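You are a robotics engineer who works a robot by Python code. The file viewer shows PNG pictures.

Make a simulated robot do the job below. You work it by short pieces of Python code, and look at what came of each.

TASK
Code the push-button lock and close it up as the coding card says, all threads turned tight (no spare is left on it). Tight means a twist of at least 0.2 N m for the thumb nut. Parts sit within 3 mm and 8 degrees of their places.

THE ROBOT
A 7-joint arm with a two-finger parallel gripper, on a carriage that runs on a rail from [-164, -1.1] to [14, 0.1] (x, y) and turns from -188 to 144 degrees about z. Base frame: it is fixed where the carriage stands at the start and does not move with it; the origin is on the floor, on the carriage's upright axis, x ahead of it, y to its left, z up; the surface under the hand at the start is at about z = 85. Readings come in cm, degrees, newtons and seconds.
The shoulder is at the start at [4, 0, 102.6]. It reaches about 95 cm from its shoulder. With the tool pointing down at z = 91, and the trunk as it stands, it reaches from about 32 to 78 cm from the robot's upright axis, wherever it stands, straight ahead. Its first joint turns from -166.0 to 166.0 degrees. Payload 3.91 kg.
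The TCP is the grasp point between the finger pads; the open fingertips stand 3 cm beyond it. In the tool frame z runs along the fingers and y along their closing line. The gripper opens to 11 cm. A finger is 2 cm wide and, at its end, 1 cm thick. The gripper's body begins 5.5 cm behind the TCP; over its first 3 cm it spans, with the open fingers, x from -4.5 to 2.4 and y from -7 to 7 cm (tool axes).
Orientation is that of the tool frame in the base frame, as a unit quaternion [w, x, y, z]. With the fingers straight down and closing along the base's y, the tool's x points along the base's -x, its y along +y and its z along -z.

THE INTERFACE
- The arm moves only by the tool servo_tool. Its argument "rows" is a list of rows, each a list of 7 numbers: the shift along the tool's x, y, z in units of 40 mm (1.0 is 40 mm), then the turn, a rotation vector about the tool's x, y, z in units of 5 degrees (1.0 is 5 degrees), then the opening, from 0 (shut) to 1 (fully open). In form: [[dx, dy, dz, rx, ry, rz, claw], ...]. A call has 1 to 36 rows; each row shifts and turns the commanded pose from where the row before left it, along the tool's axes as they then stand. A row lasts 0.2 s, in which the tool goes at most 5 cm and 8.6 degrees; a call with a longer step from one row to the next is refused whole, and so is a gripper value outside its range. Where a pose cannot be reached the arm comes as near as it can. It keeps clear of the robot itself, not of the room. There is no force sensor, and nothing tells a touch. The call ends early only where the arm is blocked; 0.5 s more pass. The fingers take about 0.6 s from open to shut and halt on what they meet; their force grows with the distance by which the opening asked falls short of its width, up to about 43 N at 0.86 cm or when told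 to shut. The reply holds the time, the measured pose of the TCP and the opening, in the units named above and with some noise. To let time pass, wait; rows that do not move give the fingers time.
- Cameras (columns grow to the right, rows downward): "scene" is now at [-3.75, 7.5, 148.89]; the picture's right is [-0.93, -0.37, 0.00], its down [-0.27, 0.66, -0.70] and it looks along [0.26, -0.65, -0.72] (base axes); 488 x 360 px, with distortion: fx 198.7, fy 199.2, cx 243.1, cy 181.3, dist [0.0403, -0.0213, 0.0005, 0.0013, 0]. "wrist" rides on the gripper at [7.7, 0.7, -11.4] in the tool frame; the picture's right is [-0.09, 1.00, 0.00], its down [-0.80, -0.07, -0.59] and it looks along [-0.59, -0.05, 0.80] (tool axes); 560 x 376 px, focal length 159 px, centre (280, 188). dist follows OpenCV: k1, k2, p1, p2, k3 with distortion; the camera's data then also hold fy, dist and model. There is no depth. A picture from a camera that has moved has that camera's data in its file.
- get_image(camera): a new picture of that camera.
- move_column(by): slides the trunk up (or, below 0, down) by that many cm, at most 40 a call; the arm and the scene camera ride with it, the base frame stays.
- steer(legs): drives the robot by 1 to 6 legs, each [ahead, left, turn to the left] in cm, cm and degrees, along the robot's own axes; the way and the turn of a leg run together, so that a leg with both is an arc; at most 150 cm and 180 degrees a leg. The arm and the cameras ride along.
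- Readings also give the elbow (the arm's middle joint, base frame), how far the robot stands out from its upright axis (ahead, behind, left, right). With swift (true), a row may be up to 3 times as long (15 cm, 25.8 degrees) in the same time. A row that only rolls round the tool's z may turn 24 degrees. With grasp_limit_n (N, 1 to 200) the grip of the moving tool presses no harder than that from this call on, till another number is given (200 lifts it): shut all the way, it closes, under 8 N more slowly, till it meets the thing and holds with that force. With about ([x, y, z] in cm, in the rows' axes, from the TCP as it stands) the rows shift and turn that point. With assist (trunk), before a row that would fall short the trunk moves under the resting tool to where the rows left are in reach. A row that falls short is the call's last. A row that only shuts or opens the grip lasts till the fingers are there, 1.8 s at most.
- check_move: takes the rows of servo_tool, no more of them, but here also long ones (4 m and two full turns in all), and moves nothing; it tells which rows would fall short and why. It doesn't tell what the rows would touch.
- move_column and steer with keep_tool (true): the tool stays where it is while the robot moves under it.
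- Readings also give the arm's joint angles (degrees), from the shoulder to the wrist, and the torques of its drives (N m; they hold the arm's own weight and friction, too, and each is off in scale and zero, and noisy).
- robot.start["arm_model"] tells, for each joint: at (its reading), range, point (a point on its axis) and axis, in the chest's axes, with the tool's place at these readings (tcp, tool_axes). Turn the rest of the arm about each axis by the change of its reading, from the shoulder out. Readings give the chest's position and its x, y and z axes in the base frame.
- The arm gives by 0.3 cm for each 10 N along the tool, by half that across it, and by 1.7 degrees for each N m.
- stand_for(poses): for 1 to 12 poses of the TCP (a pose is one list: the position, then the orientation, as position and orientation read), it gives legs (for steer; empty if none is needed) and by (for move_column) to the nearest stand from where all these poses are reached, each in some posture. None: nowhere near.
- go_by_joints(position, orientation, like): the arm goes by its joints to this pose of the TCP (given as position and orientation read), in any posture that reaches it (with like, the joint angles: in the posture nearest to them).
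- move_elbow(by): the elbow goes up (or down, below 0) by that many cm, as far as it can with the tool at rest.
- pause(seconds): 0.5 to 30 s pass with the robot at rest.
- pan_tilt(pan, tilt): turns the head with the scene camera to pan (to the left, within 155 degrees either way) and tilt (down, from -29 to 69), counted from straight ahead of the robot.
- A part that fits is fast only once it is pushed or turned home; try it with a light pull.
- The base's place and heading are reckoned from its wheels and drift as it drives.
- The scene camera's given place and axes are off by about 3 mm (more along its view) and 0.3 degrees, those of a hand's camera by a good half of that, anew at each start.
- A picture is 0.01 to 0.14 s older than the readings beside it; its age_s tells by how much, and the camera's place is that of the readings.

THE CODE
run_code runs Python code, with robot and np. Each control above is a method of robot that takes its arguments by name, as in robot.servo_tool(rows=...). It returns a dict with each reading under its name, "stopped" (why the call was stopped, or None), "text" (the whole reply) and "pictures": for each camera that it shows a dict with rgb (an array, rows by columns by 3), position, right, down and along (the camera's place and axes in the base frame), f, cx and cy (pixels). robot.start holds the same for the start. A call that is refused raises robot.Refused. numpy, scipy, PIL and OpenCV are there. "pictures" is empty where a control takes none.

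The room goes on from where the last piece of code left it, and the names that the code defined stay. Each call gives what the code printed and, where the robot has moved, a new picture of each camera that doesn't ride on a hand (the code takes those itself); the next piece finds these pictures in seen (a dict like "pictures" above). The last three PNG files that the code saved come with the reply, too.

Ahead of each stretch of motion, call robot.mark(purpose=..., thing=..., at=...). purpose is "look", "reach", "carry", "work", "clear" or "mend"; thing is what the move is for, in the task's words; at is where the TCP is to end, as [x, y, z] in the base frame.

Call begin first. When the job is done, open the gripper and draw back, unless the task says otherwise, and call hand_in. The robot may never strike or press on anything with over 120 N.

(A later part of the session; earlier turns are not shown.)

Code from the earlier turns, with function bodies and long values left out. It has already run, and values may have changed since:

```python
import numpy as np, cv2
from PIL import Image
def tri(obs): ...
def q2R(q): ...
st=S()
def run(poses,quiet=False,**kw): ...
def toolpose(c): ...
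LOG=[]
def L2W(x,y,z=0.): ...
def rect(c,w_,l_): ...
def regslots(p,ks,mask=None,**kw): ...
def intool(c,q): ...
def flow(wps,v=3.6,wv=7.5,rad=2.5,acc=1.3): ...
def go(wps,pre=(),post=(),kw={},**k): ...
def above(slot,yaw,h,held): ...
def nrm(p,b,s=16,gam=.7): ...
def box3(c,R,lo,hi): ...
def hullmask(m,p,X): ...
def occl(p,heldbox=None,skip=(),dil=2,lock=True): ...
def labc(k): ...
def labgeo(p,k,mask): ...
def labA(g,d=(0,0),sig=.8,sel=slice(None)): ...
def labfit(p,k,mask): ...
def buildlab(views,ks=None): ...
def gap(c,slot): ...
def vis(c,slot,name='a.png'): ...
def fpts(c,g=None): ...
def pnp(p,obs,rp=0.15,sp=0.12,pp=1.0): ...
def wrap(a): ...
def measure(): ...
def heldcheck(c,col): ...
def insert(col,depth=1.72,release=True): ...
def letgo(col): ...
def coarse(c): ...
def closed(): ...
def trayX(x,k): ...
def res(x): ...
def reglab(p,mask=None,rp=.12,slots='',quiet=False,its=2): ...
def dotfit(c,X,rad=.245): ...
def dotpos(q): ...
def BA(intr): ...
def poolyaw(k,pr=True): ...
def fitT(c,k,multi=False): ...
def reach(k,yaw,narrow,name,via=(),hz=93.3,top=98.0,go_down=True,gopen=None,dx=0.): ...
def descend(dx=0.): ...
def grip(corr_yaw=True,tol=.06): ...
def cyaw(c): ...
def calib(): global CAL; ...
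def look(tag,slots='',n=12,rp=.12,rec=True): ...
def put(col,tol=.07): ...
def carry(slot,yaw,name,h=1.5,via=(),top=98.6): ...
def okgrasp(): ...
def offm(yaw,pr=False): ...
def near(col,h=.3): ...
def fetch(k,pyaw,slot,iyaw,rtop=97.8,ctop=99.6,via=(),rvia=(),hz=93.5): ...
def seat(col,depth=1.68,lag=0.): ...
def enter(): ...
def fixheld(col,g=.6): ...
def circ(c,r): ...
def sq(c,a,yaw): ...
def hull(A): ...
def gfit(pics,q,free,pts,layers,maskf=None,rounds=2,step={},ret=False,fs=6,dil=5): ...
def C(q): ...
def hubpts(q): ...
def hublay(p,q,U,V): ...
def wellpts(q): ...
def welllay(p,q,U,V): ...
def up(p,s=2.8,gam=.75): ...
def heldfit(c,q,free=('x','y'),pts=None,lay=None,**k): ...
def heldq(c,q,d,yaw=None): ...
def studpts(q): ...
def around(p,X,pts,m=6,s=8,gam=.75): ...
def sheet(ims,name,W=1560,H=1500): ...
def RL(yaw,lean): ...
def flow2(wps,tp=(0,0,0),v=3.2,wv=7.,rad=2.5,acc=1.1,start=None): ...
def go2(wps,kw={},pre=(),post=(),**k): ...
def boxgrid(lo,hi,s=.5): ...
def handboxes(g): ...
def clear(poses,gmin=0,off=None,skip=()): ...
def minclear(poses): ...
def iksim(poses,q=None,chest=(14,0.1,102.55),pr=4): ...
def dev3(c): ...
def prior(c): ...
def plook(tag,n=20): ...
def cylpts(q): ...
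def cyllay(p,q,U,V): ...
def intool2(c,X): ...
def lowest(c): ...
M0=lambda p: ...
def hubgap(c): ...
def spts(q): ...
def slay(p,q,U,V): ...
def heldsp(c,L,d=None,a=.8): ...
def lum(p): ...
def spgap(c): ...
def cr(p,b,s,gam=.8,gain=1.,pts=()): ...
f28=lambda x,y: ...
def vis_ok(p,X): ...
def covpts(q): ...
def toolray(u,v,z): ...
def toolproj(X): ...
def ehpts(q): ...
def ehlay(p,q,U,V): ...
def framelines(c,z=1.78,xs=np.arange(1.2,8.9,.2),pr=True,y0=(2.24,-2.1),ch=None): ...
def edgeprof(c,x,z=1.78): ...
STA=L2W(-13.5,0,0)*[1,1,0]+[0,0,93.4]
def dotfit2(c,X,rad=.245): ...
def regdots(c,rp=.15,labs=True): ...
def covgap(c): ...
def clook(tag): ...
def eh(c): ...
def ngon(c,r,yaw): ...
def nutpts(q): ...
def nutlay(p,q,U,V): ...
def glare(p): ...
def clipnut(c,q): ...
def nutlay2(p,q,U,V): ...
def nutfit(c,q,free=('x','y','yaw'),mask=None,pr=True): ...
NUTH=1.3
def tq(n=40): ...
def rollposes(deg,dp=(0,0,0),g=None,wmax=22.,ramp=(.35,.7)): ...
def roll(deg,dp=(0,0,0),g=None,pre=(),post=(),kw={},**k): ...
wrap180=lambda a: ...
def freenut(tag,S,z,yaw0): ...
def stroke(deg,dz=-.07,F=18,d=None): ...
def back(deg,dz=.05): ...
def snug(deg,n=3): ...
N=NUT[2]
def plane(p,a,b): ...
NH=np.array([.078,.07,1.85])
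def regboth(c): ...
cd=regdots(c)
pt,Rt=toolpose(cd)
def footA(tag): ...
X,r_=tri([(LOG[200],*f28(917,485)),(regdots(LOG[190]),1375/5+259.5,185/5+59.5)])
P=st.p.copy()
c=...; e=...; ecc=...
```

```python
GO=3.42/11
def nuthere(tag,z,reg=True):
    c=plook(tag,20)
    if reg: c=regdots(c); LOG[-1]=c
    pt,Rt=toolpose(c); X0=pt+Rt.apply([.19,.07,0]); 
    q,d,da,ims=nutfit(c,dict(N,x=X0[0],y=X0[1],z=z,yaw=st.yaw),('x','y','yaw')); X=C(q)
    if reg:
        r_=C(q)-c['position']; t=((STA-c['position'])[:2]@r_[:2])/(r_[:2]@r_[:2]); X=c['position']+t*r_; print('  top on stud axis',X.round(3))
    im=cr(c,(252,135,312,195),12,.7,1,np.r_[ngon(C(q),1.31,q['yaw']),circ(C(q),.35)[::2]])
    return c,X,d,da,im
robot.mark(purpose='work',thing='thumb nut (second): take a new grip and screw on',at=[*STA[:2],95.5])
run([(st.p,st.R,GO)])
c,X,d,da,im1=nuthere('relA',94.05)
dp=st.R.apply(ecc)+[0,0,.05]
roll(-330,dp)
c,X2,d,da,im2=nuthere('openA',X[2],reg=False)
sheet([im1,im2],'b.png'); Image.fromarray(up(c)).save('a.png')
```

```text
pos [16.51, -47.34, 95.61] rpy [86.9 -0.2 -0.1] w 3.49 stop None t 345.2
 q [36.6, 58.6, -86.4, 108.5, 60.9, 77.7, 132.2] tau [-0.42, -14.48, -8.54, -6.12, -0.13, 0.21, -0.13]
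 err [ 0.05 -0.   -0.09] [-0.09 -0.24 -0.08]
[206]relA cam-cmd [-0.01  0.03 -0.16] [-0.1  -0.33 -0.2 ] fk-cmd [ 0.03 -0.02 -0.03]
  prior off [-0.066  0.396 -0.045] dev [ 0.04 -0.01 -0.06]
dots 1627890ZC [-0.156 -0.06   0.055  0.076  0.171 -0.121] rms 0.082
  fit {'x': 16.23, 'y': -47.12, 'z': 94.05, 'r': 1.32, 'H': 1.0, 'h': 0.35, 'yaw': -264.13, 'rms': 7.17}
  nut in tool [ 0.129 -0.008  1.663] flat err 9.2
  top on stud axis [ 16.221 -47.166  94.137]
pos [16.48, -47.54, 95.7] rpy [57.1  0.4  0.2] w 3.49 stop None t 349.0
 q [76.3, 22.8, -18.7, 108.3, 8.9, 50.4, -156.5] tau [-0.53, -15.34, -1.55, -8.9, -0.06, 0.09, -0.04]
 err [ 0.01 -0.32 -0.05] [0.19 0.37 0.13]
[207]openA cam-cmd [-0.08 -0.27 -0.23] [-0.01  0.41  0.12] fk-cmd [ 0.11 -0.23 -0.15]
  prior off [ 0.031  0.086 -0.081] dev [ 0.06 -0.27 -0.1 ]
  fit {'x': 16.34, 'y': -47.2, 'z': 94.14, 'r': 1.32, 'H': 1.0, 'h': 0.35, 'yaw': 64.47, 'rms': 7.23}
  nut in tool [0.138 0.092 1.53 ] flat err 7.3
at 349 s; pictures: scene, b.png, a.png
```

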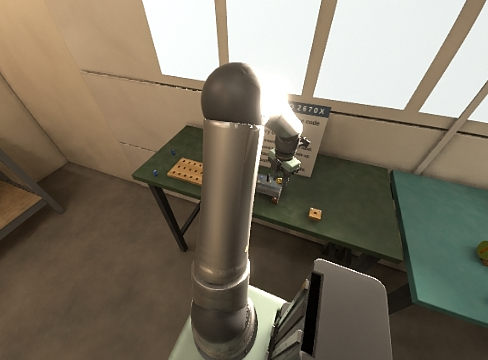

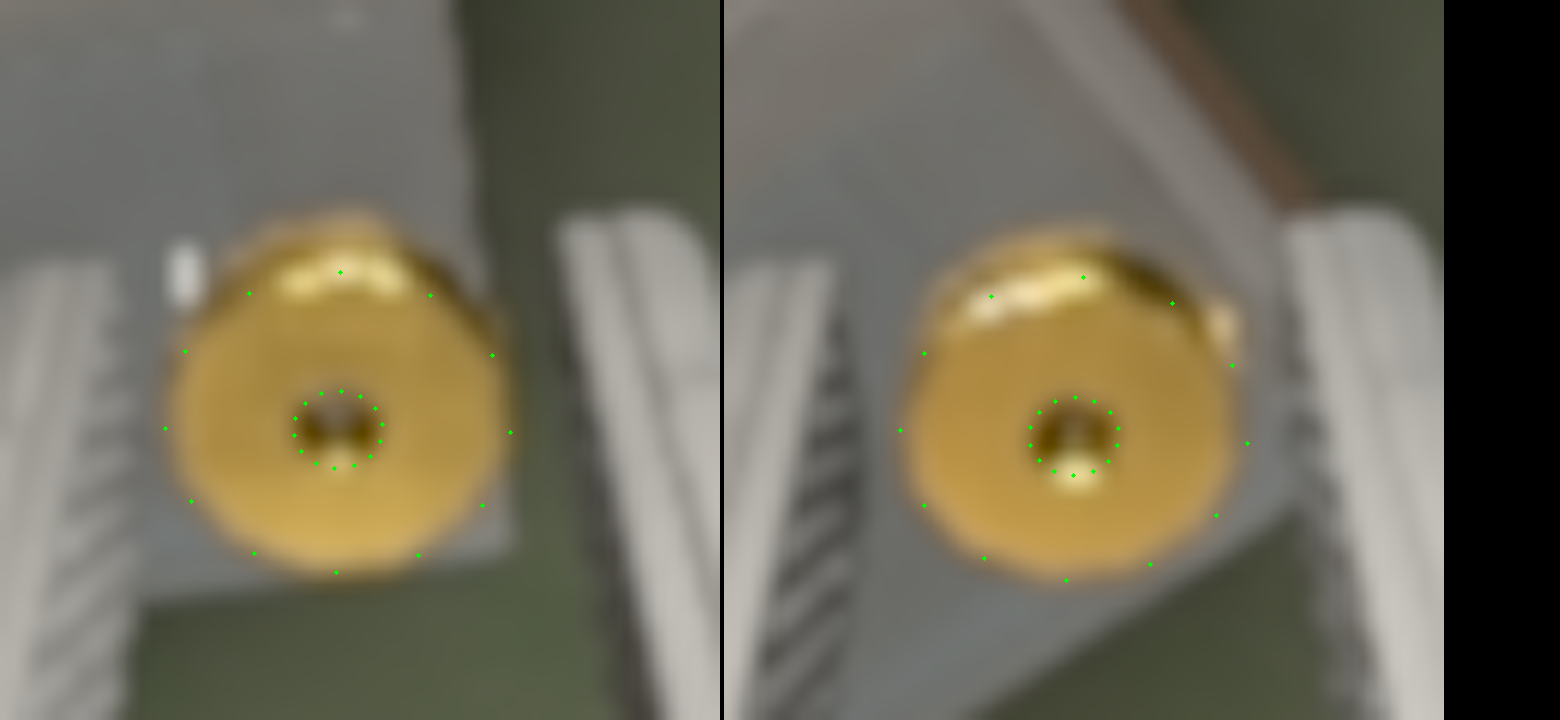

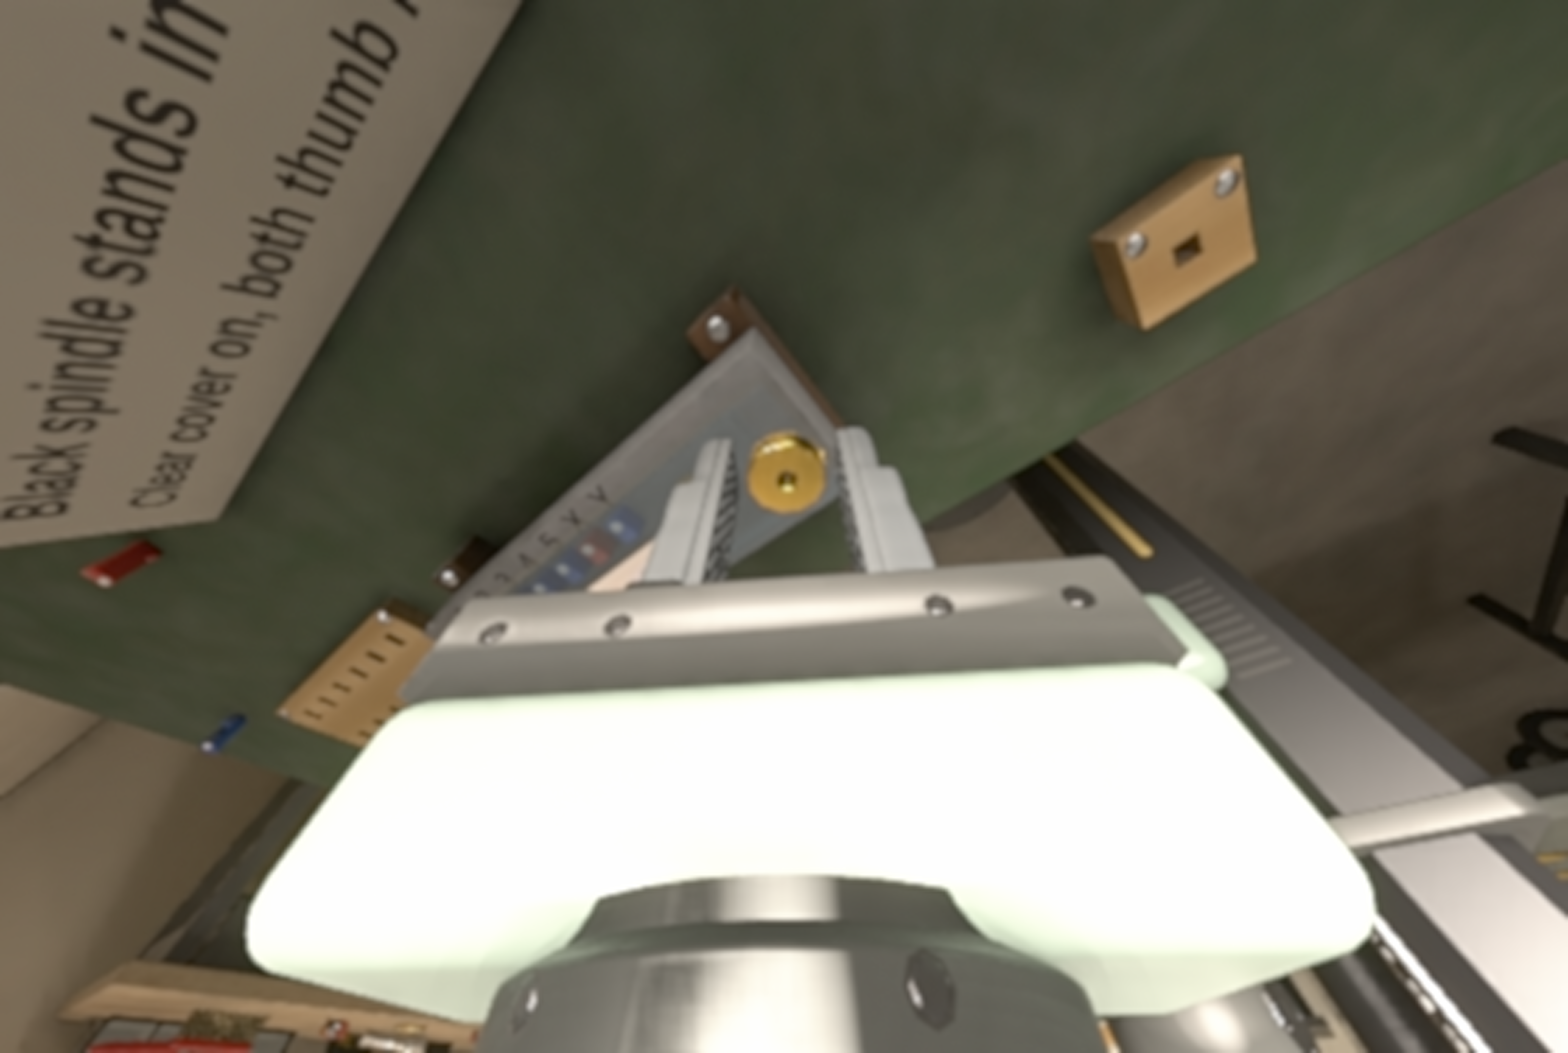

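```python
robot.mark(purpose='work',thing='thumb nut (second)',at=[16.4,-47.2,95.67])
r=stroke(330,dz=-.08)
run([(st.p,st.R,GO)],quiet=True)
c,X,d,da,im=nuthere('nA2',94.0,reg=True); print(X,d,da,st.yaw,st.p)
im.save('a.png') if hasattr(im,'save') else Image.fromarray(im).save('a.png')
```

```text
pos [16.54, -47.38, 95.65] rpy [86.9  0.  -0.3] w 2.55 stop None t 353.6
 q [36.2, 58.6, -86.5, 108.8, 61.2, 77.1, 132.3] tau [-1.19, -14.46, -8.49, -4.81, -0.84, 0.99, -0.04]
 err [ 0.07 -0.16 -0.02] [-0.32  0.01 -0.08]
  STROKE w 2.56 -> 2.55 tau7 -0.12 -> -0.04
[208]nA2 cam-cmd [ 0.07  0.17 -0.13] [-0.16  0.24 -0.28] fk-cmd [ 0.21 -0.02 -0.16]
  prior off [ 0.017  0.412 -0.104] dev [ 0.13  0.   -0.13]
dots 1627890ZC [-0.163 -0.087  0.079  0.036  0.165 -0.149] rms 0.092
  fit {'x': 16.2, 'y': -47.19, 'z': 94.0, 'r': 1.32, 'H': 1.0, 'h': 0.35, 'yaw': -261.07, 'rms': 6.9}
  nut in tool [0.297 0.08  1.646] flat err 12.4
  top on stud axis [ 16.204 -47.166  93.964]
[ 16.204 -47.166  93.964] [0.297 0.08  1.646] 12.36300598545489 -273.0 [ 16.47  -47.22   95.667]
at 354 s; pictures: scene, a.png
```

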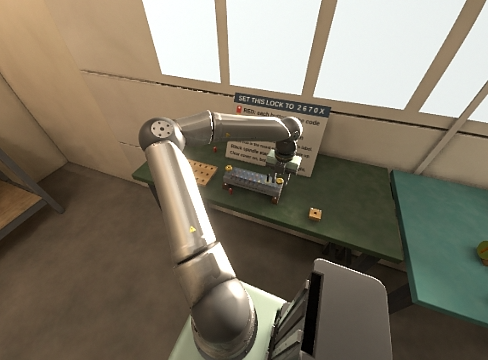

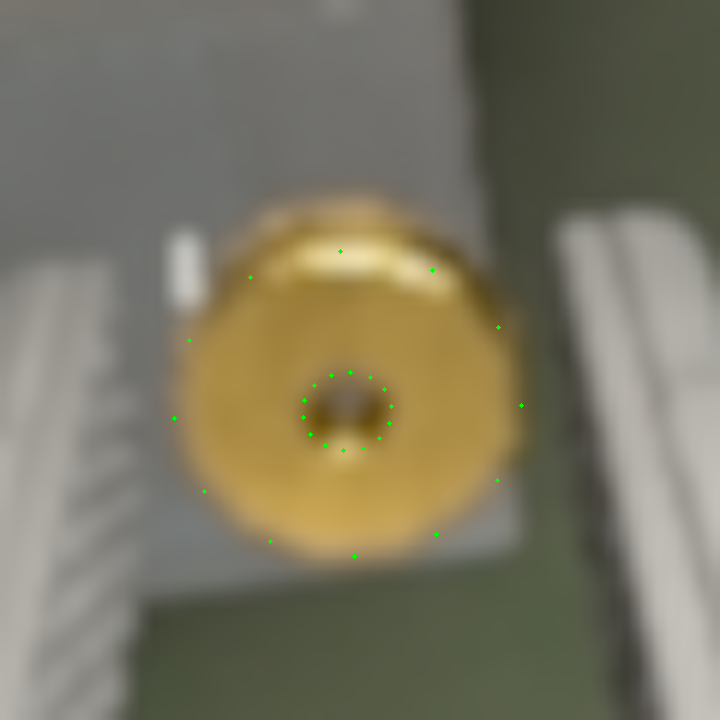

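```python
roll(-330,(0,0,.04),kw=dict(quiet=True))
c,X,d0,da0,im0=nuthere('nA3b',93.96,reg=False); print(st.yaw,st.p)
r=stroke(330,dz=-.08)
run([(st.p,st.R,GO)],quiet=True)
c,X,d,da,im=nuthere('nA3',93.87,reg=True); print(X,d,da,st.yaw,st.p)
im.save('a.png') if hasattr(im,'save') else Image.fromarray(im).save('a.png')
```

```text
[209]nA3b cam-cmd [-0.07 -0.02 -0.15] [0.03 0.34 0.19] fk-cmd [ 0.17 -0.06 -0.15]
  prior off [ 0.112  0.203 -0.093] dev [ 0.15 -0.14 -0.11]
  fit {'x': 16.43, 'y': -47.16, 'z': 93.96, 'r': 1.32, 'H': 1.0, 'h': 0.35, 'yaw': 55.71, 'rms': 7.21}
  nut in tool [0.2   0.039 1.655] flat err -1.5
57.0 [ 16.47  -47.22   95.707]
pos [16.53, -47.28, 95.49] rpy [87.1 -0.1 -0.1] w 2.54 stop None t 362.8
 q [36.4, 58.6, -86.1, 108.8, 61.0, 77.1, 132.0] tau [1.22, -15.22, -8.94, -4.71, -0.55, 0.05, 0.01]
 err [ 0.06 -0.06 -0.14] [-0.08 -0.08  0.08]
  STROKE w 2.58 -> 2.54 tau7 -0.04 -> 0.01
[210]nA3 cam-cmd [-0.04  0.04 -0.2 ] [-0.19 -0.06 -0.07] fk-cmd [ 0.06  0.03 -0.22]
  prior off [-0.106  0.418 -0.179] dev [-0.    0.01 -0.21]
dots 1627890Z [-0.157 -0.068  0.106  0.078  0.123 -0.131] rms 0.093
  fit {'x': 16.24, 'y': -47.18, 'z': 93.87, 'r': 1.32, 'H': 1.0, 'h': 0.35, 'yaw': -262.33, 'rms': 7.33}
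  nut in tool [ 0.316 -0.057  1.693] flat err 10.9
  top on stud axis [ 16.239 -47.169  93.852]
[ 16.239 -47.169  93.852] [ 0.316 -0.057  1.693] 10.866417308759196 -273.0 [ 16.47  -47.22   95.627]
at 363 s; pictures: scene, a.png
```

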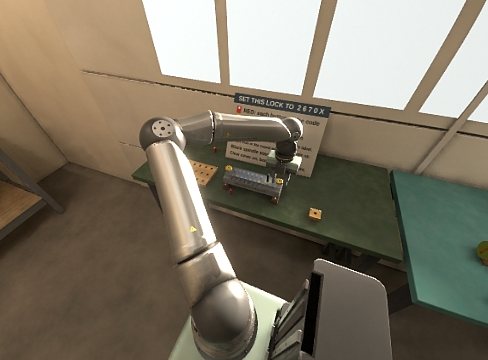

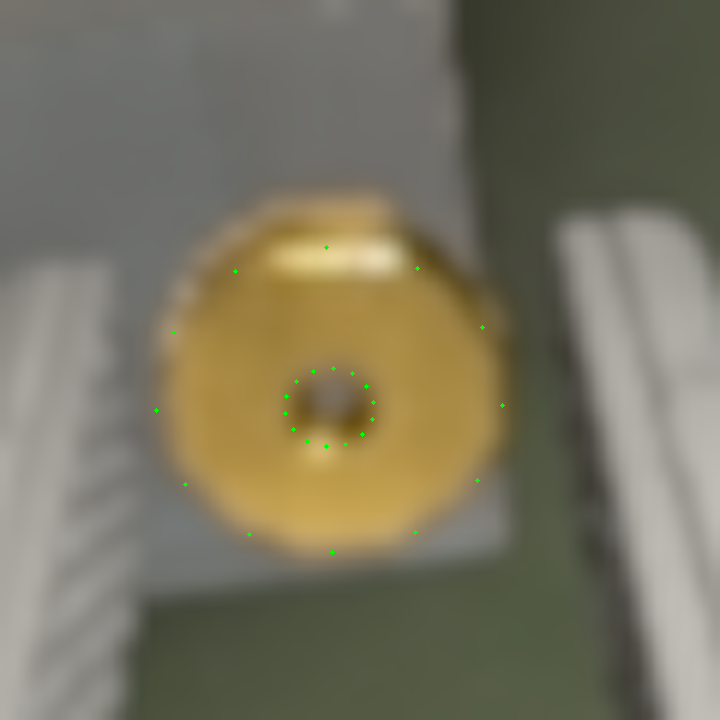

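```python
roll(-330,(0,0,.10),kw=dict(quiet=True))
c,X,d0,da0,im0=nuthere('nA4b',93.86,reg=False); print(st.yaw,st.p,st.last['position'])
r=stroke(330,dz=-.07)
run([(st.p,st.R,GO)],quiet=True)
c,X,d,da,im=nuthere('nA4',93.77,reg=True); print(X,d,da,st.yaw,st.p)
im.save('a.png') if hasattr(im,'save') else Image.fromarray(im).save('a.png')
```

```text
[211]nA4b cam-cmd [-0.21 -0.12 -0.1 ] [ 0.08 -0.19  0.17] fk-cmd [-0.02 -0.07 -0.18]
  prior off [-0.076  0.261 -0.142] dev [-0.06 -0.08 -0.17]
  fit {'x': 16.41, 'y': -47.12, 'z': 93.86, 'r': 1.32, 'H': 1.0, 'h': 0.35, 'yaw': 39.8, 'rms': 7.27}
  nut in tool [ 0.134 -0.094  1.725] flat err 12.6
57.0 [ 16.47  -47.22   95.727] [16.37, -47.31, 95.57]
pos [16.49, -47.32, 95.52] rpy [87.  -0.3 -0.2] w 2.56 stop None t 371.7
 q [36.4, 58.6, -86.2, 108.8, 61.2, 77.4, 132.1] tau [0.3, -15.13, -9.97, -5.52, -0.5, 0.34, -0.02]
 err [ 0.02 -0.1  -0.14] [-0.17 -0.32  0.  ]
  STROKE w 2.59 -> 2.56 tau7 -0.02 -> -0.02
[212]nA4 cam-cmd [-0.04 -0.04 -0.06] [ 0.12 -0.11 -0.12] fk-cmd [ 0.1  -0.04 -0.13]
  prior off [-0.101  0.359 -0.061] dev [ 0.   -0.05 -0.08]
dots 1627890ZC [-0.138 -0.05   0.128  0.065  0.135 -0.062] rms 0.102
  fit {'x': 16.22, 'y': -47.15, 'z': 93.77, 'r': 1.32, 'H': 1.0, 'h': 0.35, 'yaw': -289.91, 'rms': 9.1}
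  nut in tool [ 0.259 -0.022  1.959] flat err 13.3
  top on stud axis [ 16.217 -47.166  93.794]
[ 16.217 -47.166  93.794] [ 0.259 -0.022  1.959] 13.277821653257092 -273.0 [ 16.47  -47.22   95.657]
at 373 s; pictures: scene, a.png
```

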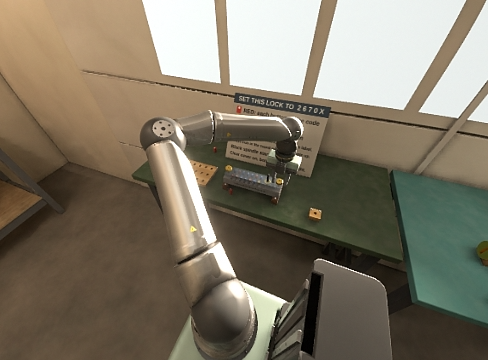

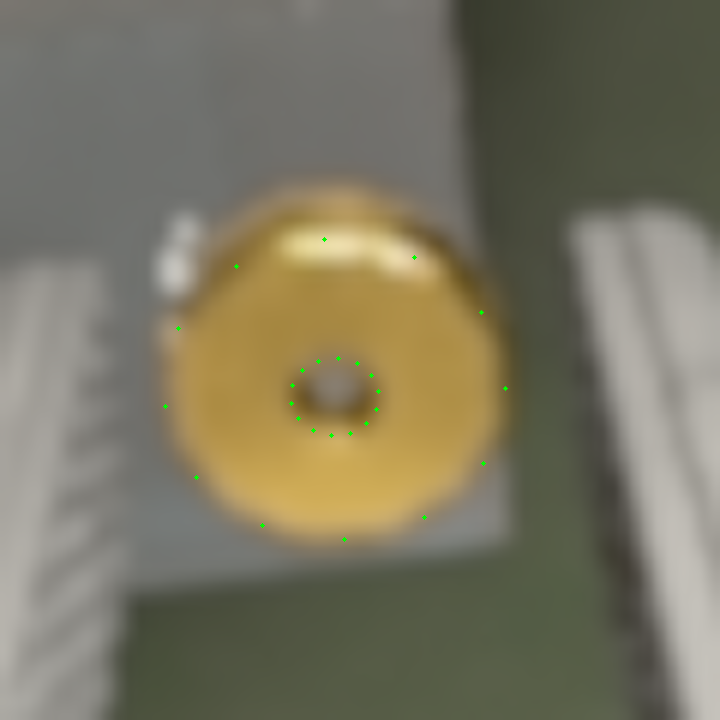

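```python
roll(-330,(0,0,.07),kw=dict(quiet=True))
c,X,d0,da0,im0=nuthere('nA5b',93.78,reg=False); print(st.yaw,st.p,st.last['position'])
r=stroke(330,dz=-.07)
print(r['joint torques'])
c=plook('nA5h',10)
im=cr(c,(252,135,312,195),12,.7,1)
im.save('a.png') if hasattr(im,'save') else Image.fromarray(im).save('a.png')
```

```text
[213]nA5b cam-cmd [-0.05 -0.02 -0.1 ] [-0.06  0.16  0.09] fk-cmd [ 0.05 -0.09 -0.16]
  prior off [-0.041  0.244 -0.103] dev [-0.02 -0.1  -0.13]
  fit {'x': 16.36, 'y': -47.17, 'z': 93.78, 'r': 1.32, 'H': 1.0, 'h': 0.35, 'yaw': 40.42, 'rms': 8.41}
  nut in tool [ 0.195 -0.054  1.845] flat err 13.3
57.0 [ 16.47  -47.22   95.727] [16.38, -47.33, 95.64]
pos [16.43, -47.23, 95.56] rpy [87.  -0.2 -0.1] w 2.61 stop None t 381.3
 q [36.3, 58.7, -86.4, 108.8, 61.1, 77.5, 132.0] tau [-0.29, -14.43, -7.91, -5.59, -0.08, 0.21, 0.05]
 err [-0.04 -0.01 -0.1 ] [-0.09 -0.24  0.  ]
  STROKE w 2.57 -> 2.61 tau7 0.02 -> 0.05
[-0.29, -14.43, -7.91, -5.59, -0.08, 0.21, 0.05]
[214]nA5h cam-cmd [ 0.13 -0.07 -0.11] [-0.19 -0.17 -0.01] fk-cmd [ 0.18 -0.06 -0.14]
  prior off [-0.039  0.377 -0.095] dev [ 0.07 -0.03 -0.12]
at 381 s; pictures: scene, a.png
```

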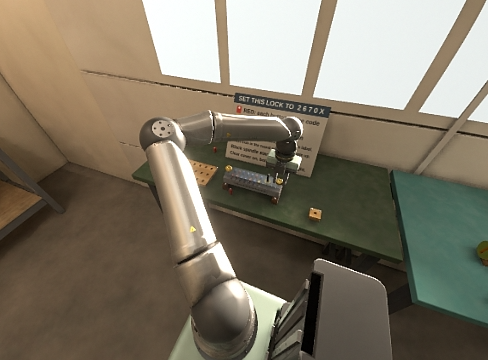

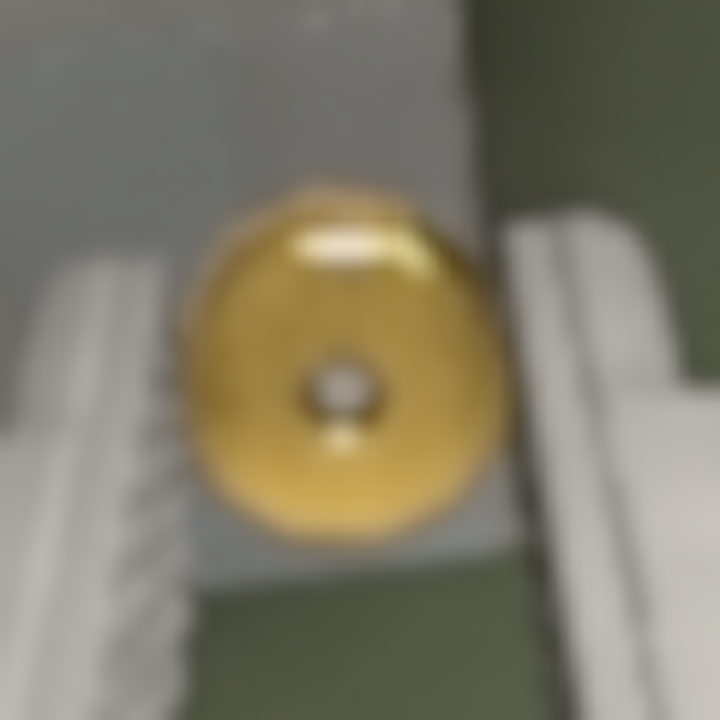

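```python
c,X,d,da,im=nuthere('nA5',93.68,reg=True); print(X,d,da,st.yaw,st.p)
im.save('a.png') if hasattr(im,'save') else Image.fromarray(im).save('a.png')
print([ (j.get('range')) for j in robot.start['arm_model']['joints']] if 'joints' in robot.start['arm_model'] else robot.start['arm_model'])
```

```text
[215]nA5 cam-cmd [ 0.13 -0.07 -0.11] [-0.19 -0.17 -0.01] fk-cmd [ 0.18 -0.06 -0.14]
  prior off [-0.039  0.377 -0.095] dev [ 0.07 -0.03 -0.12]
dots 1627890ZC [-0.142 -0.098  0.132  0.035  0.122 -0.095] rms 0.098
  fit {'x': 16.24, 'y': -47.1, 'z': 93.68, 'r': 1.32, 'H': 1.0, 'h': 0.35, 'yaw': -279.57, 'rms': 7.73}
  nut in tool [0.159 0.034 2.017] flat err -6.5
  top on stud axis [ 16.226 -47.168  93.804]
[ 16.226 -47.168  93.804] [0.159 0.034 2.017] -6.463839700207927 -273.0 [ 16.47  -47.22   95.657]
{'at': [85.79, 4.22, -11.53, 97.26, 0.87, 78.59, -97.47], 'range': [[-164.0, 164.0], [-84.0, 118.0], [-147.0, 147.0], [2.0, 147.0], [-164.0, 164.0], [-115.0, 115.0], [-172.0, 172.0]], 'point': [[4.0, 0.0, -16.0], [4.0, 0.0, 0.0], [4.06, -0.84, 11.37], [3.72, -6.53, 37.62], [2.21, -18.48, 39.05], [-0.9, -42.27, 34.21], [-0.9, -42.27, 27.21]], 'axis': [[0.0, 0.0, -1.0], [0.9973, 0.0733, 0.0], [0.0054, -0.0734, 0.9973], [0.9918, -0.127, -0.0147], [-0.1274, -0.972, -0.1977], [0.9915, -0.1299, 0.0001], [0.0001, -0.0001, -1.0]], 'slides': [False, False, False, False, False, False, False], 'tcp': [-0.9, -42.27, 13.71], 'tool_axes': [[-1.0, -0.0001, -0.0001], [-0.0001, 1.0, -0.0001], [0.0001, -0.0001, -1.0]]}
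at 381 s; pictures: a.png
```

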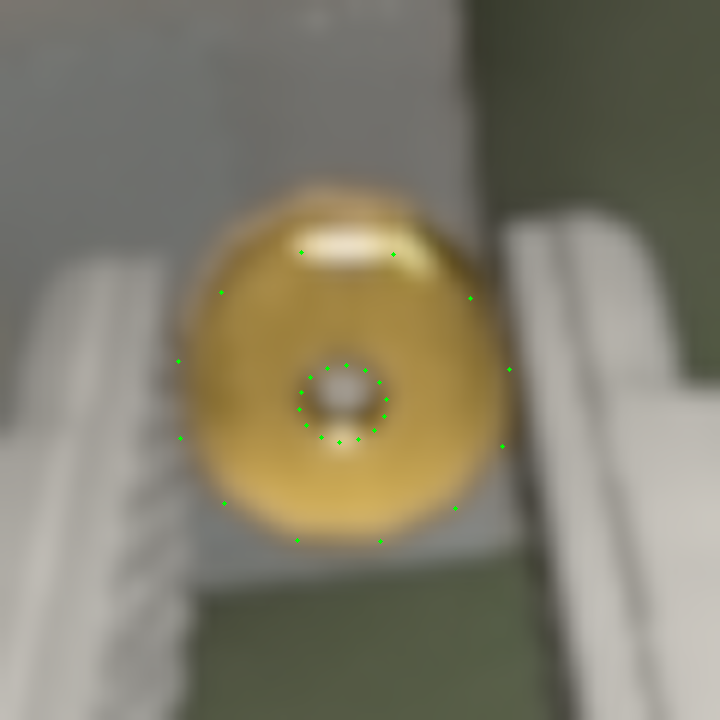

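```python
r=run([(st.p,st.R,0.)],grasp_limit_n=32,quiet=True); print(r['gripper_width'],r['joint torques'])
r=snug(18,4); print(r['gripper_width'],r['joint torques'])
ts=[]
for i in range(4):
    g=robot.get_image(camera='wrist'); 
    if 'joint torques' in g: ts.append(g['joint torques'][6])
print(ts)
```

```text
2.55 [-0.38, -14.41, -7.92, -5.1, 0.06, -0.05, 0.12]
pos [16.44, -47.35, 95.61] rpy [69.6 -0.2  0.3] w 2.56 stop None t 382.8
 q [36.3, 61.6, -88.6, 108.6, 63.1, 80.4, 148.2] tau [1.67, -14.19, -8.25, -5.16, -0.19, -0.28, 0.3]
 err [-0.03 -0.13 -0.05] [ 0.29 -0.22  0.64]
2.56 [1.67, -14.19, -8.25, -5.16, -0.19, -0.28, 0.3]
[]
at 383 s; pictures: scene
```

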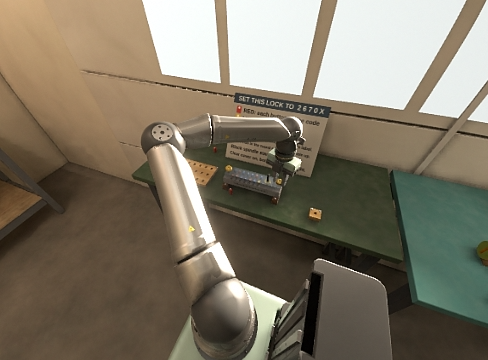

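```python
r=robot.pause(seconds=.5); st.last=r
print(r['gripper_width'],r['joint torques'],np.round(np.degrees((q2R(r['orientation'])*st.R.inv()).as_rotvec()),2))
c,X,d,da,im=nuthere('nA6',93.68,reg=True); print(X,d,da,st.yaw,st.p)
im.save('a.png') if hasattr(im,'save') else Image.fromarray(im).save('a.png')
full=cr(c,(180,20,400,230),5,.7,1); full.save('b.png') if hasattr(full,'save') else Image.fromarray(full).save('b.png')
```

```text
2.56 [0.58, -14.61, -9.2, -5.33, -0.17, -0.45, 0.13] [ 0.29 -0.22  0.38]
[216]nA6 cam-cmd [ 0.08 -0.09 -0.1 ] [ 0.14 -0.24  0.35] fk-cmd [ 0.17 -0.06 -0.14]
  prior off [ 0.014  0.283 -0.073] dev [ 0.07 -0.09 -0.09]
dots 12340Z [-0.08   0.01   0.076  0.061  0.173 -0.113] rms 0.081
  fit {'x': 16.32, 'y': -47.16, 'z': 93.68, 'r': 1.32, 'H': 1.0, 'h': 0.35, 'yaw': -279.0, 'rms': 6.73}
  nut in tool [ 0.248 -0.025  1.977] flat err 11.8
  top on stud axis [ 16.31  -47.18   93.727]
[ 16.31  -47.18   93.727] [ 0.248 -0.025  1.977] 11.76057166061031 -291.0 [ 16.47  -47.22   95.657]
at 383 s; pictures: scene, a.png, b.png
```

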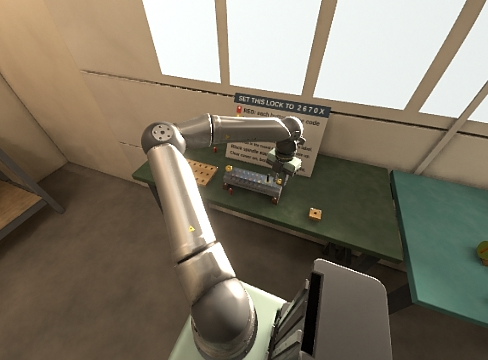

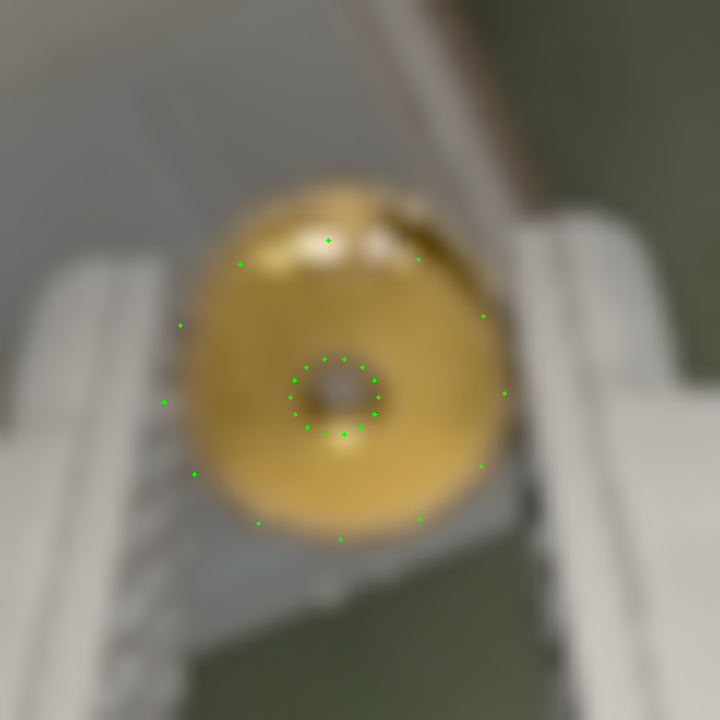

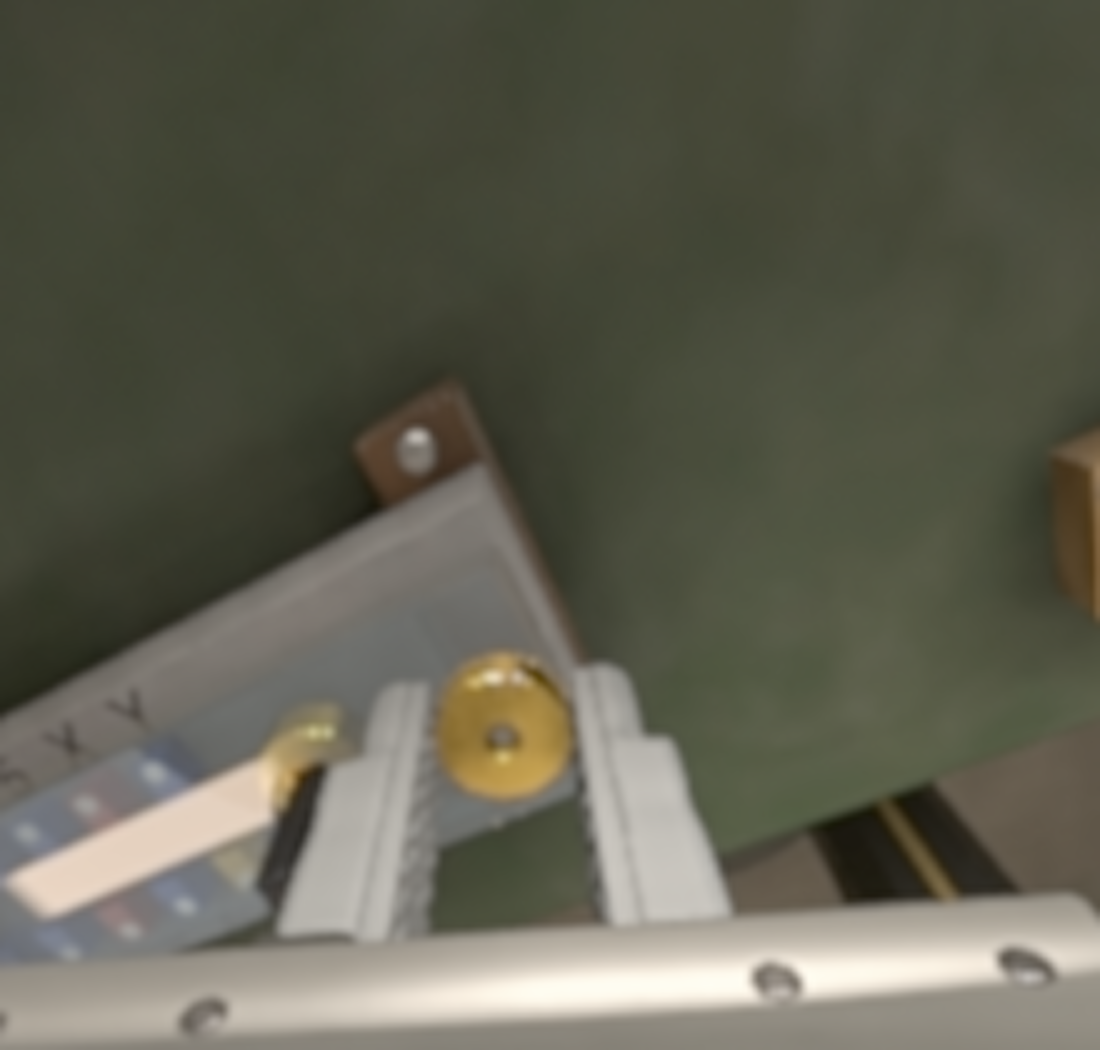

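```python
r=snug(12,4); print(r['gripper_width'],r['joint torques'])
c,X,d,da,im=nuthere('nA7',93.68,reg=True); print(X,d,da,st.yaw,st.p)
im.save('a.png') if hasattr(im,'save') else Image.fromarray(im).save('a.png')
```

```text
pos [16.44, -47.4, 95.61] rpy [57.4 -0.   0.2] w 2.57 stop None t 384.4
 q [36.2, 63.0, -89.7, 108.6, 64.3, 81.5, 159.6] tau [0.15, -15.64, -9.01, -5.63, -0.09, 0.1, 0.06]
 err [-0.03 -0.18 -0.05] [ 0.16 -0.05  0.39]
2.57 [0.15, -15.64, -9.01, -5.63, -0.09, 0.1, 0.06]
[217]nA7 cam-cmd [ 0.07 -0.04 -0.16] [-0.03 -0.14  0.58] fk-cmd [ 0.17 -0.11 -0.13]
  prior off [ 0.041  0.202 -0.07 ] dev [ 0.07 -0.15 -0.09]
dots 5XY [-0.032  0.124 -0.024  0.007 -0.004  0.289] rms 0.106
  fit {'x': 16.35, 'y': -47.1, 'z': 93.68, 'r': 1.32, 'H': 1.0, 'h': 0.35, 'yaw': -315.48, 'rms': 7.91}
  nut in tool [ 0.251 -0.031  1.884] flat err -13.3
  top on stud axis [ 16.294 -47.168  93.832]
[ 16.294 -47.168  93.832] [ 0.251 -0.031  1.884] -13.348080646142648 -303.0 [ 16.47  -47.22   95.657]
at 384 s; pictures: scene, a.png
```

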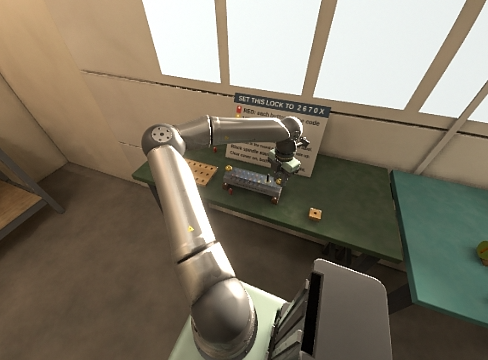

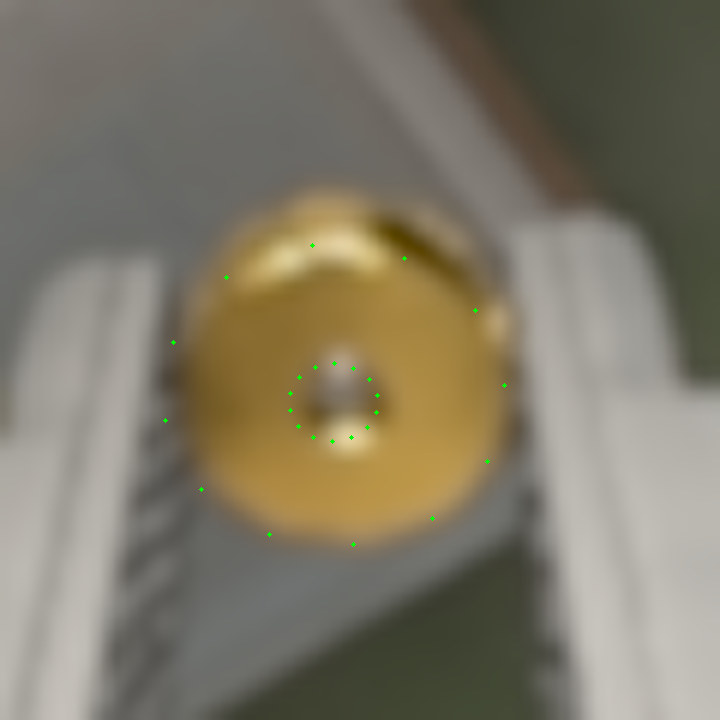

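```python
ims=[]
for i in (186,187,188,189,190,191,193,194,195,208,210,212,215,216,217):
    c=LOG[i]; a=cr(c,(258,140,306,188),6,.7,1); a=np.array(a).copy()
    cv2.putText(a,f"{i} {c['tag']}",(4,16),0,.5,(255,255,255),1)
    rd=c['read']; 
    print(i,c['tag'], rd if not isinstance(rd,dict) else {k:rd[k] for k in rd if k in('position','gripper_width','joint torques')})
    ims.append(a)
sheet(ims,'a.png')
```

```text
186 turnB2 {'position': [38.1, -47.41, 95.71], 'gripper_width': 2.55, 'joint torques': [-1.24, -14.89, -7.28, -6.09, -0.26, 0.96, -0.05]}
187 relB2 {'position': [38.28, -47.31, 95.71], 'gripper_width': 3.55, 'joint torques': [0.18, -15.99, -8.3, -6.54, -0.15, 0.24, -0.13]}
188 openB {'position': [38.07, -47.33, 95.7], 'gripper_width': 3.55, 'joint torques': [-0.88, -17.26, -1.78, -9.04, -0.1, 0.12, -0.07]}
189 openB {'position': [38.03, -47.13, 95.61], 'gripper_width': 3.59, 'joint torques': [-0.09, -17.03, -0.82, -8.73, -0.09, 0.08, -0.12]}
190 chk {'position': [38.03, -47.13, 95.61], 'gripper_width': 3.59, 'joint torques': [-0.09, -17.03, -0.82, -8.73, -0.09, 0.08, -0.12]}
191 openB {'position': [38.05, -47.17, 95.48], 'gripper_width': 3.51, 'joint torques': [-0.11, -16.66, -1.07, -8.45, -0.18, 0.08, -0.06]}
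193 snug0 {'position': [38.01, -47.23, 95.58], 'gripper_width': 2.53, 'joint torques': [-1.13, -16.51, -1.07, -8.69, -0.01, 0.14, -0.12]}
194 snug1 {'position': [38.05, -47.17, 95.58], 'gripper_width': 2.56, 'joint torques': [-0.73, -16.7, -1.91, -8.92, 0.24, 0.1, 0.33]}
195 relB {'position': [38.05, -47.17, 95.58], 'gripper_width': 3.56, 'joint torques': [-0.4, -16.64, -1.73, -8.71, -0.06, 0.11, 0.0]}
208 nA2 {'position': [16.52, -47.19, 95.58], 'gripper_width': 3.46, 'joint torques': [-0.09, -14.33, -8.21, -5.81, -0.11, 0.19, -0.13]}
210 nA3 {'position': [16.4, -47.23, 95.43], 'gripper_width': 3.45, 'joint torques': [0.07, -15.83, -8.45, -6.37, -0.09, 0.1, -0.08]}
212 nA4 {'position': [16.37, -47.29, 95.63], 'gripper_width': 3.66, 'joint torques': [-0.89, -14.93, -8.69, -6.11, -0.12, 0.1, -0.12]}
215 nA5 {'position': [16.43, -47.23, 95.56], 'gripper_width': 2.61, 'joint torques': [-0.29, -14.43, -7.91, -5.59, -0.08, 0.21, 0.05]}
216 nA6 {'position': [16.44, -47.35, 95.61], 'gripper_width': 2.56, 'joint torques': [0.58, -14.61, -9.2, -5.33, -0.17, -0.45, 0.13]}
217 nA7 {'position': [16.44, -47.4, 95.61], 'gripper_width': 2.57, 'joint torques': [0.15, -15.64, -9.01, -5.63, -0.09, 0.1, 0.06]}
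at 384 s; pictures: a.png
```

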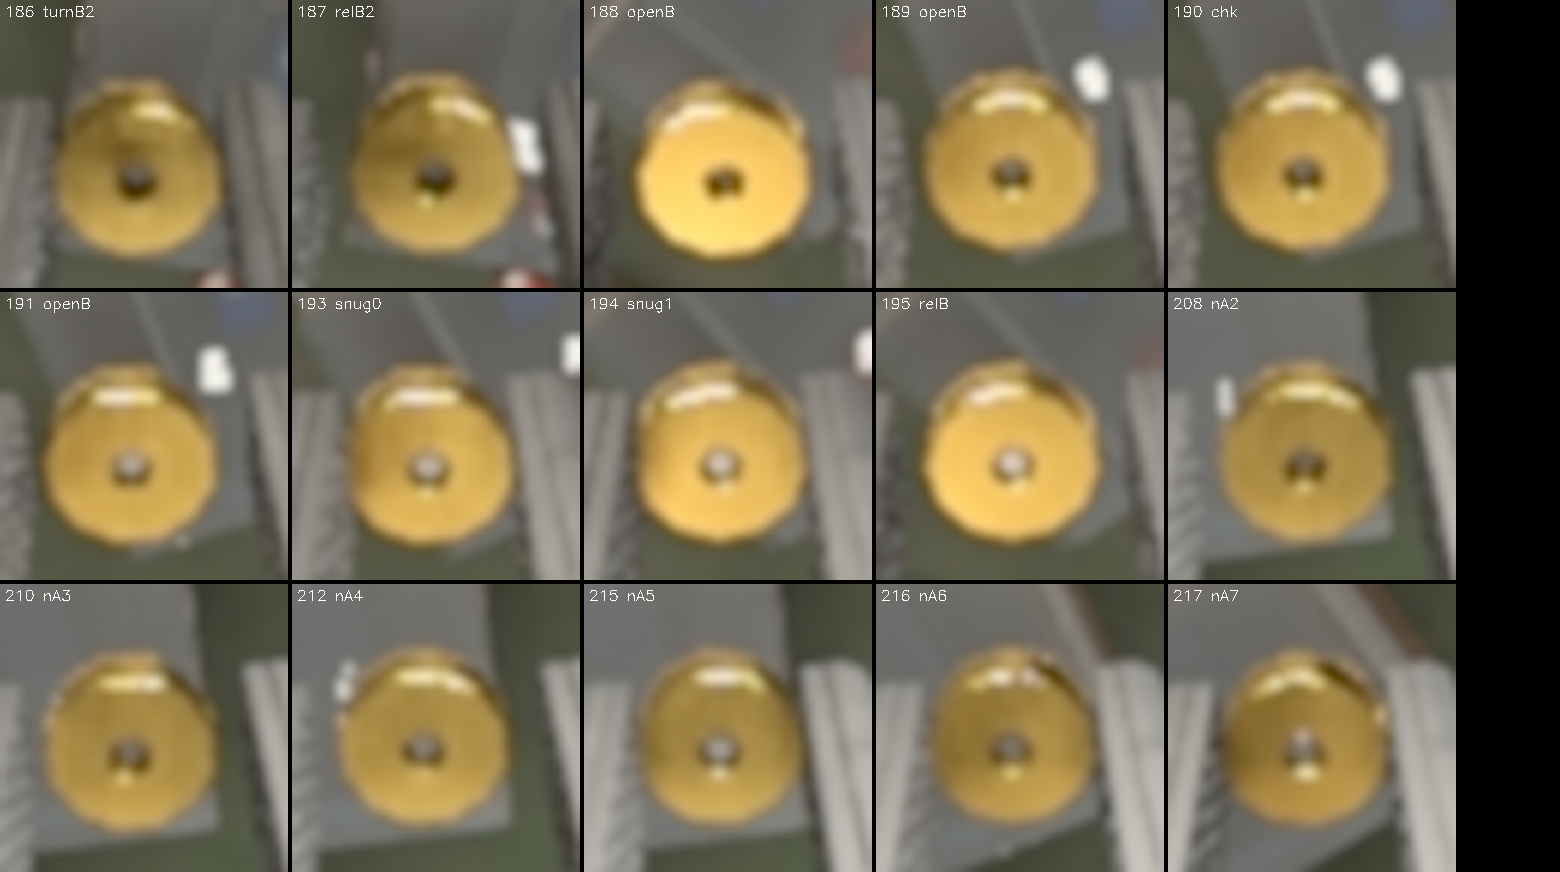

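```python
back(24,dz=0.0)
print(st.yaw,st.last['joint torques'],st.last['position'],st.last['gripper_width'])
c,X,d,da,im=nuthere('nA8',93.68,reg=True); print(X,d,da,st.yaw,st.p)
a=cr(c,(252,135,312,195),12,.7,1)
sheet([np.array(im),np.array(a)],'a.png')
```

```text
-279.0 [-0.68, -15.78, -8.93, -5.58, -0.2, 0.08, 0.0] [16.46, -47.36, 95.64] 3.4
[218]nA8 cam-cmd [ 0.08 -0.19 -0.16] [ 0.04 -0.13  0.2 ] fk-cmd [ 0.1  -0.11 -0.15]
  prior off [-0.043  0.285 -0.064] dev [ 0.04 -0.12 -0.08]
dots 16273890Z [-0.077 -0.156  0.095  0.205  0.309 -0.144] rms 0.1
  fit {'x': 16.23, 'y': -47.17, 'z': 93.68, 'r': 1.32, 'H': 1.0, 'h': 0.35, 'yaw': -294.98, 'rms': 6.84}
  nut in tool [0.134 0.05  2.025] flat err 14.0
  top on stud axis [ 16.233 -47.162  93.662]
[ 16.233 -47.162  93.662] [0.134 0.05  2.025] 13.973334632102251 -279.0 [ 16.47  -47.22   95.657]
at 386 s; pictures: scene, a.png
```

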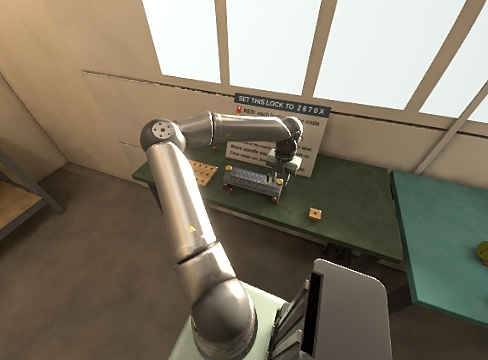

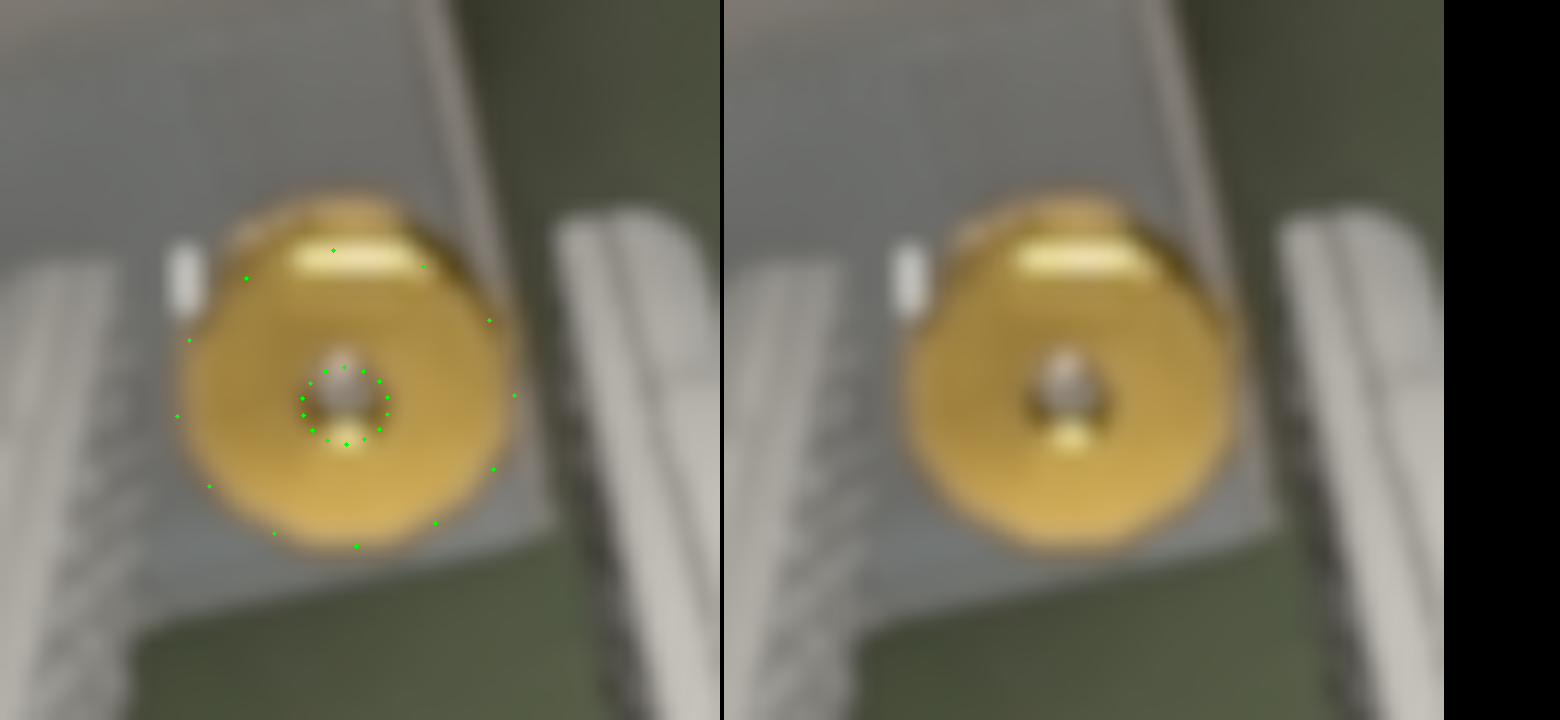

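```python
r=run([(st.p,st.R,0.)],grasp_limit_n=36,quiet=True); print(r['gripper_width'],r['joint torques'],np.round(np.degrees((q2R(r['orientation'])*st.R.inv()).as_rotvec()),2))
r=snug(12,3); print(r['gripper_width'],r['joint torques'])
c=plook('nA9',10)
a=cr(c,(252,135,312,195),12,.7,1); sheet([np.array(a)],'a.png')
```

```text
2.52 [-1.18, -14.74, -9.34, -5.56, -0.01, -0.06, 0.09] [0.09 0.07 0.24]
pos [16.44, -47.34, 95.65] rpy [69.8 -0.1 -0.1] w 2.52 stop None t 388.0
 q [36.2, 61.6, -88.6, 108.7, 63.4, 80.1, 147.8] tau [0.36, -14.97, -9.59, -4.53, -0.44, 0.39, 0.37]
 err [-0.03 -0.12 -0.01] [-0.09 -0.06  0.8 ]
2.52 [0.36, -14.97, -9.59, -4.53, -0.44, 0.39, 0.37]
[219]nA9 cam-cmd [ 0.12 -0.1  -0.18] [-0.08 -0.13  0.82] fk-cmd [ 0.18 -0.13 -0.17]
  prior off [ 0.021  0.258 -0.068] dev [ 0.08 -0.12 -0.09]
at 388 s; pictures: scene, a.png
```

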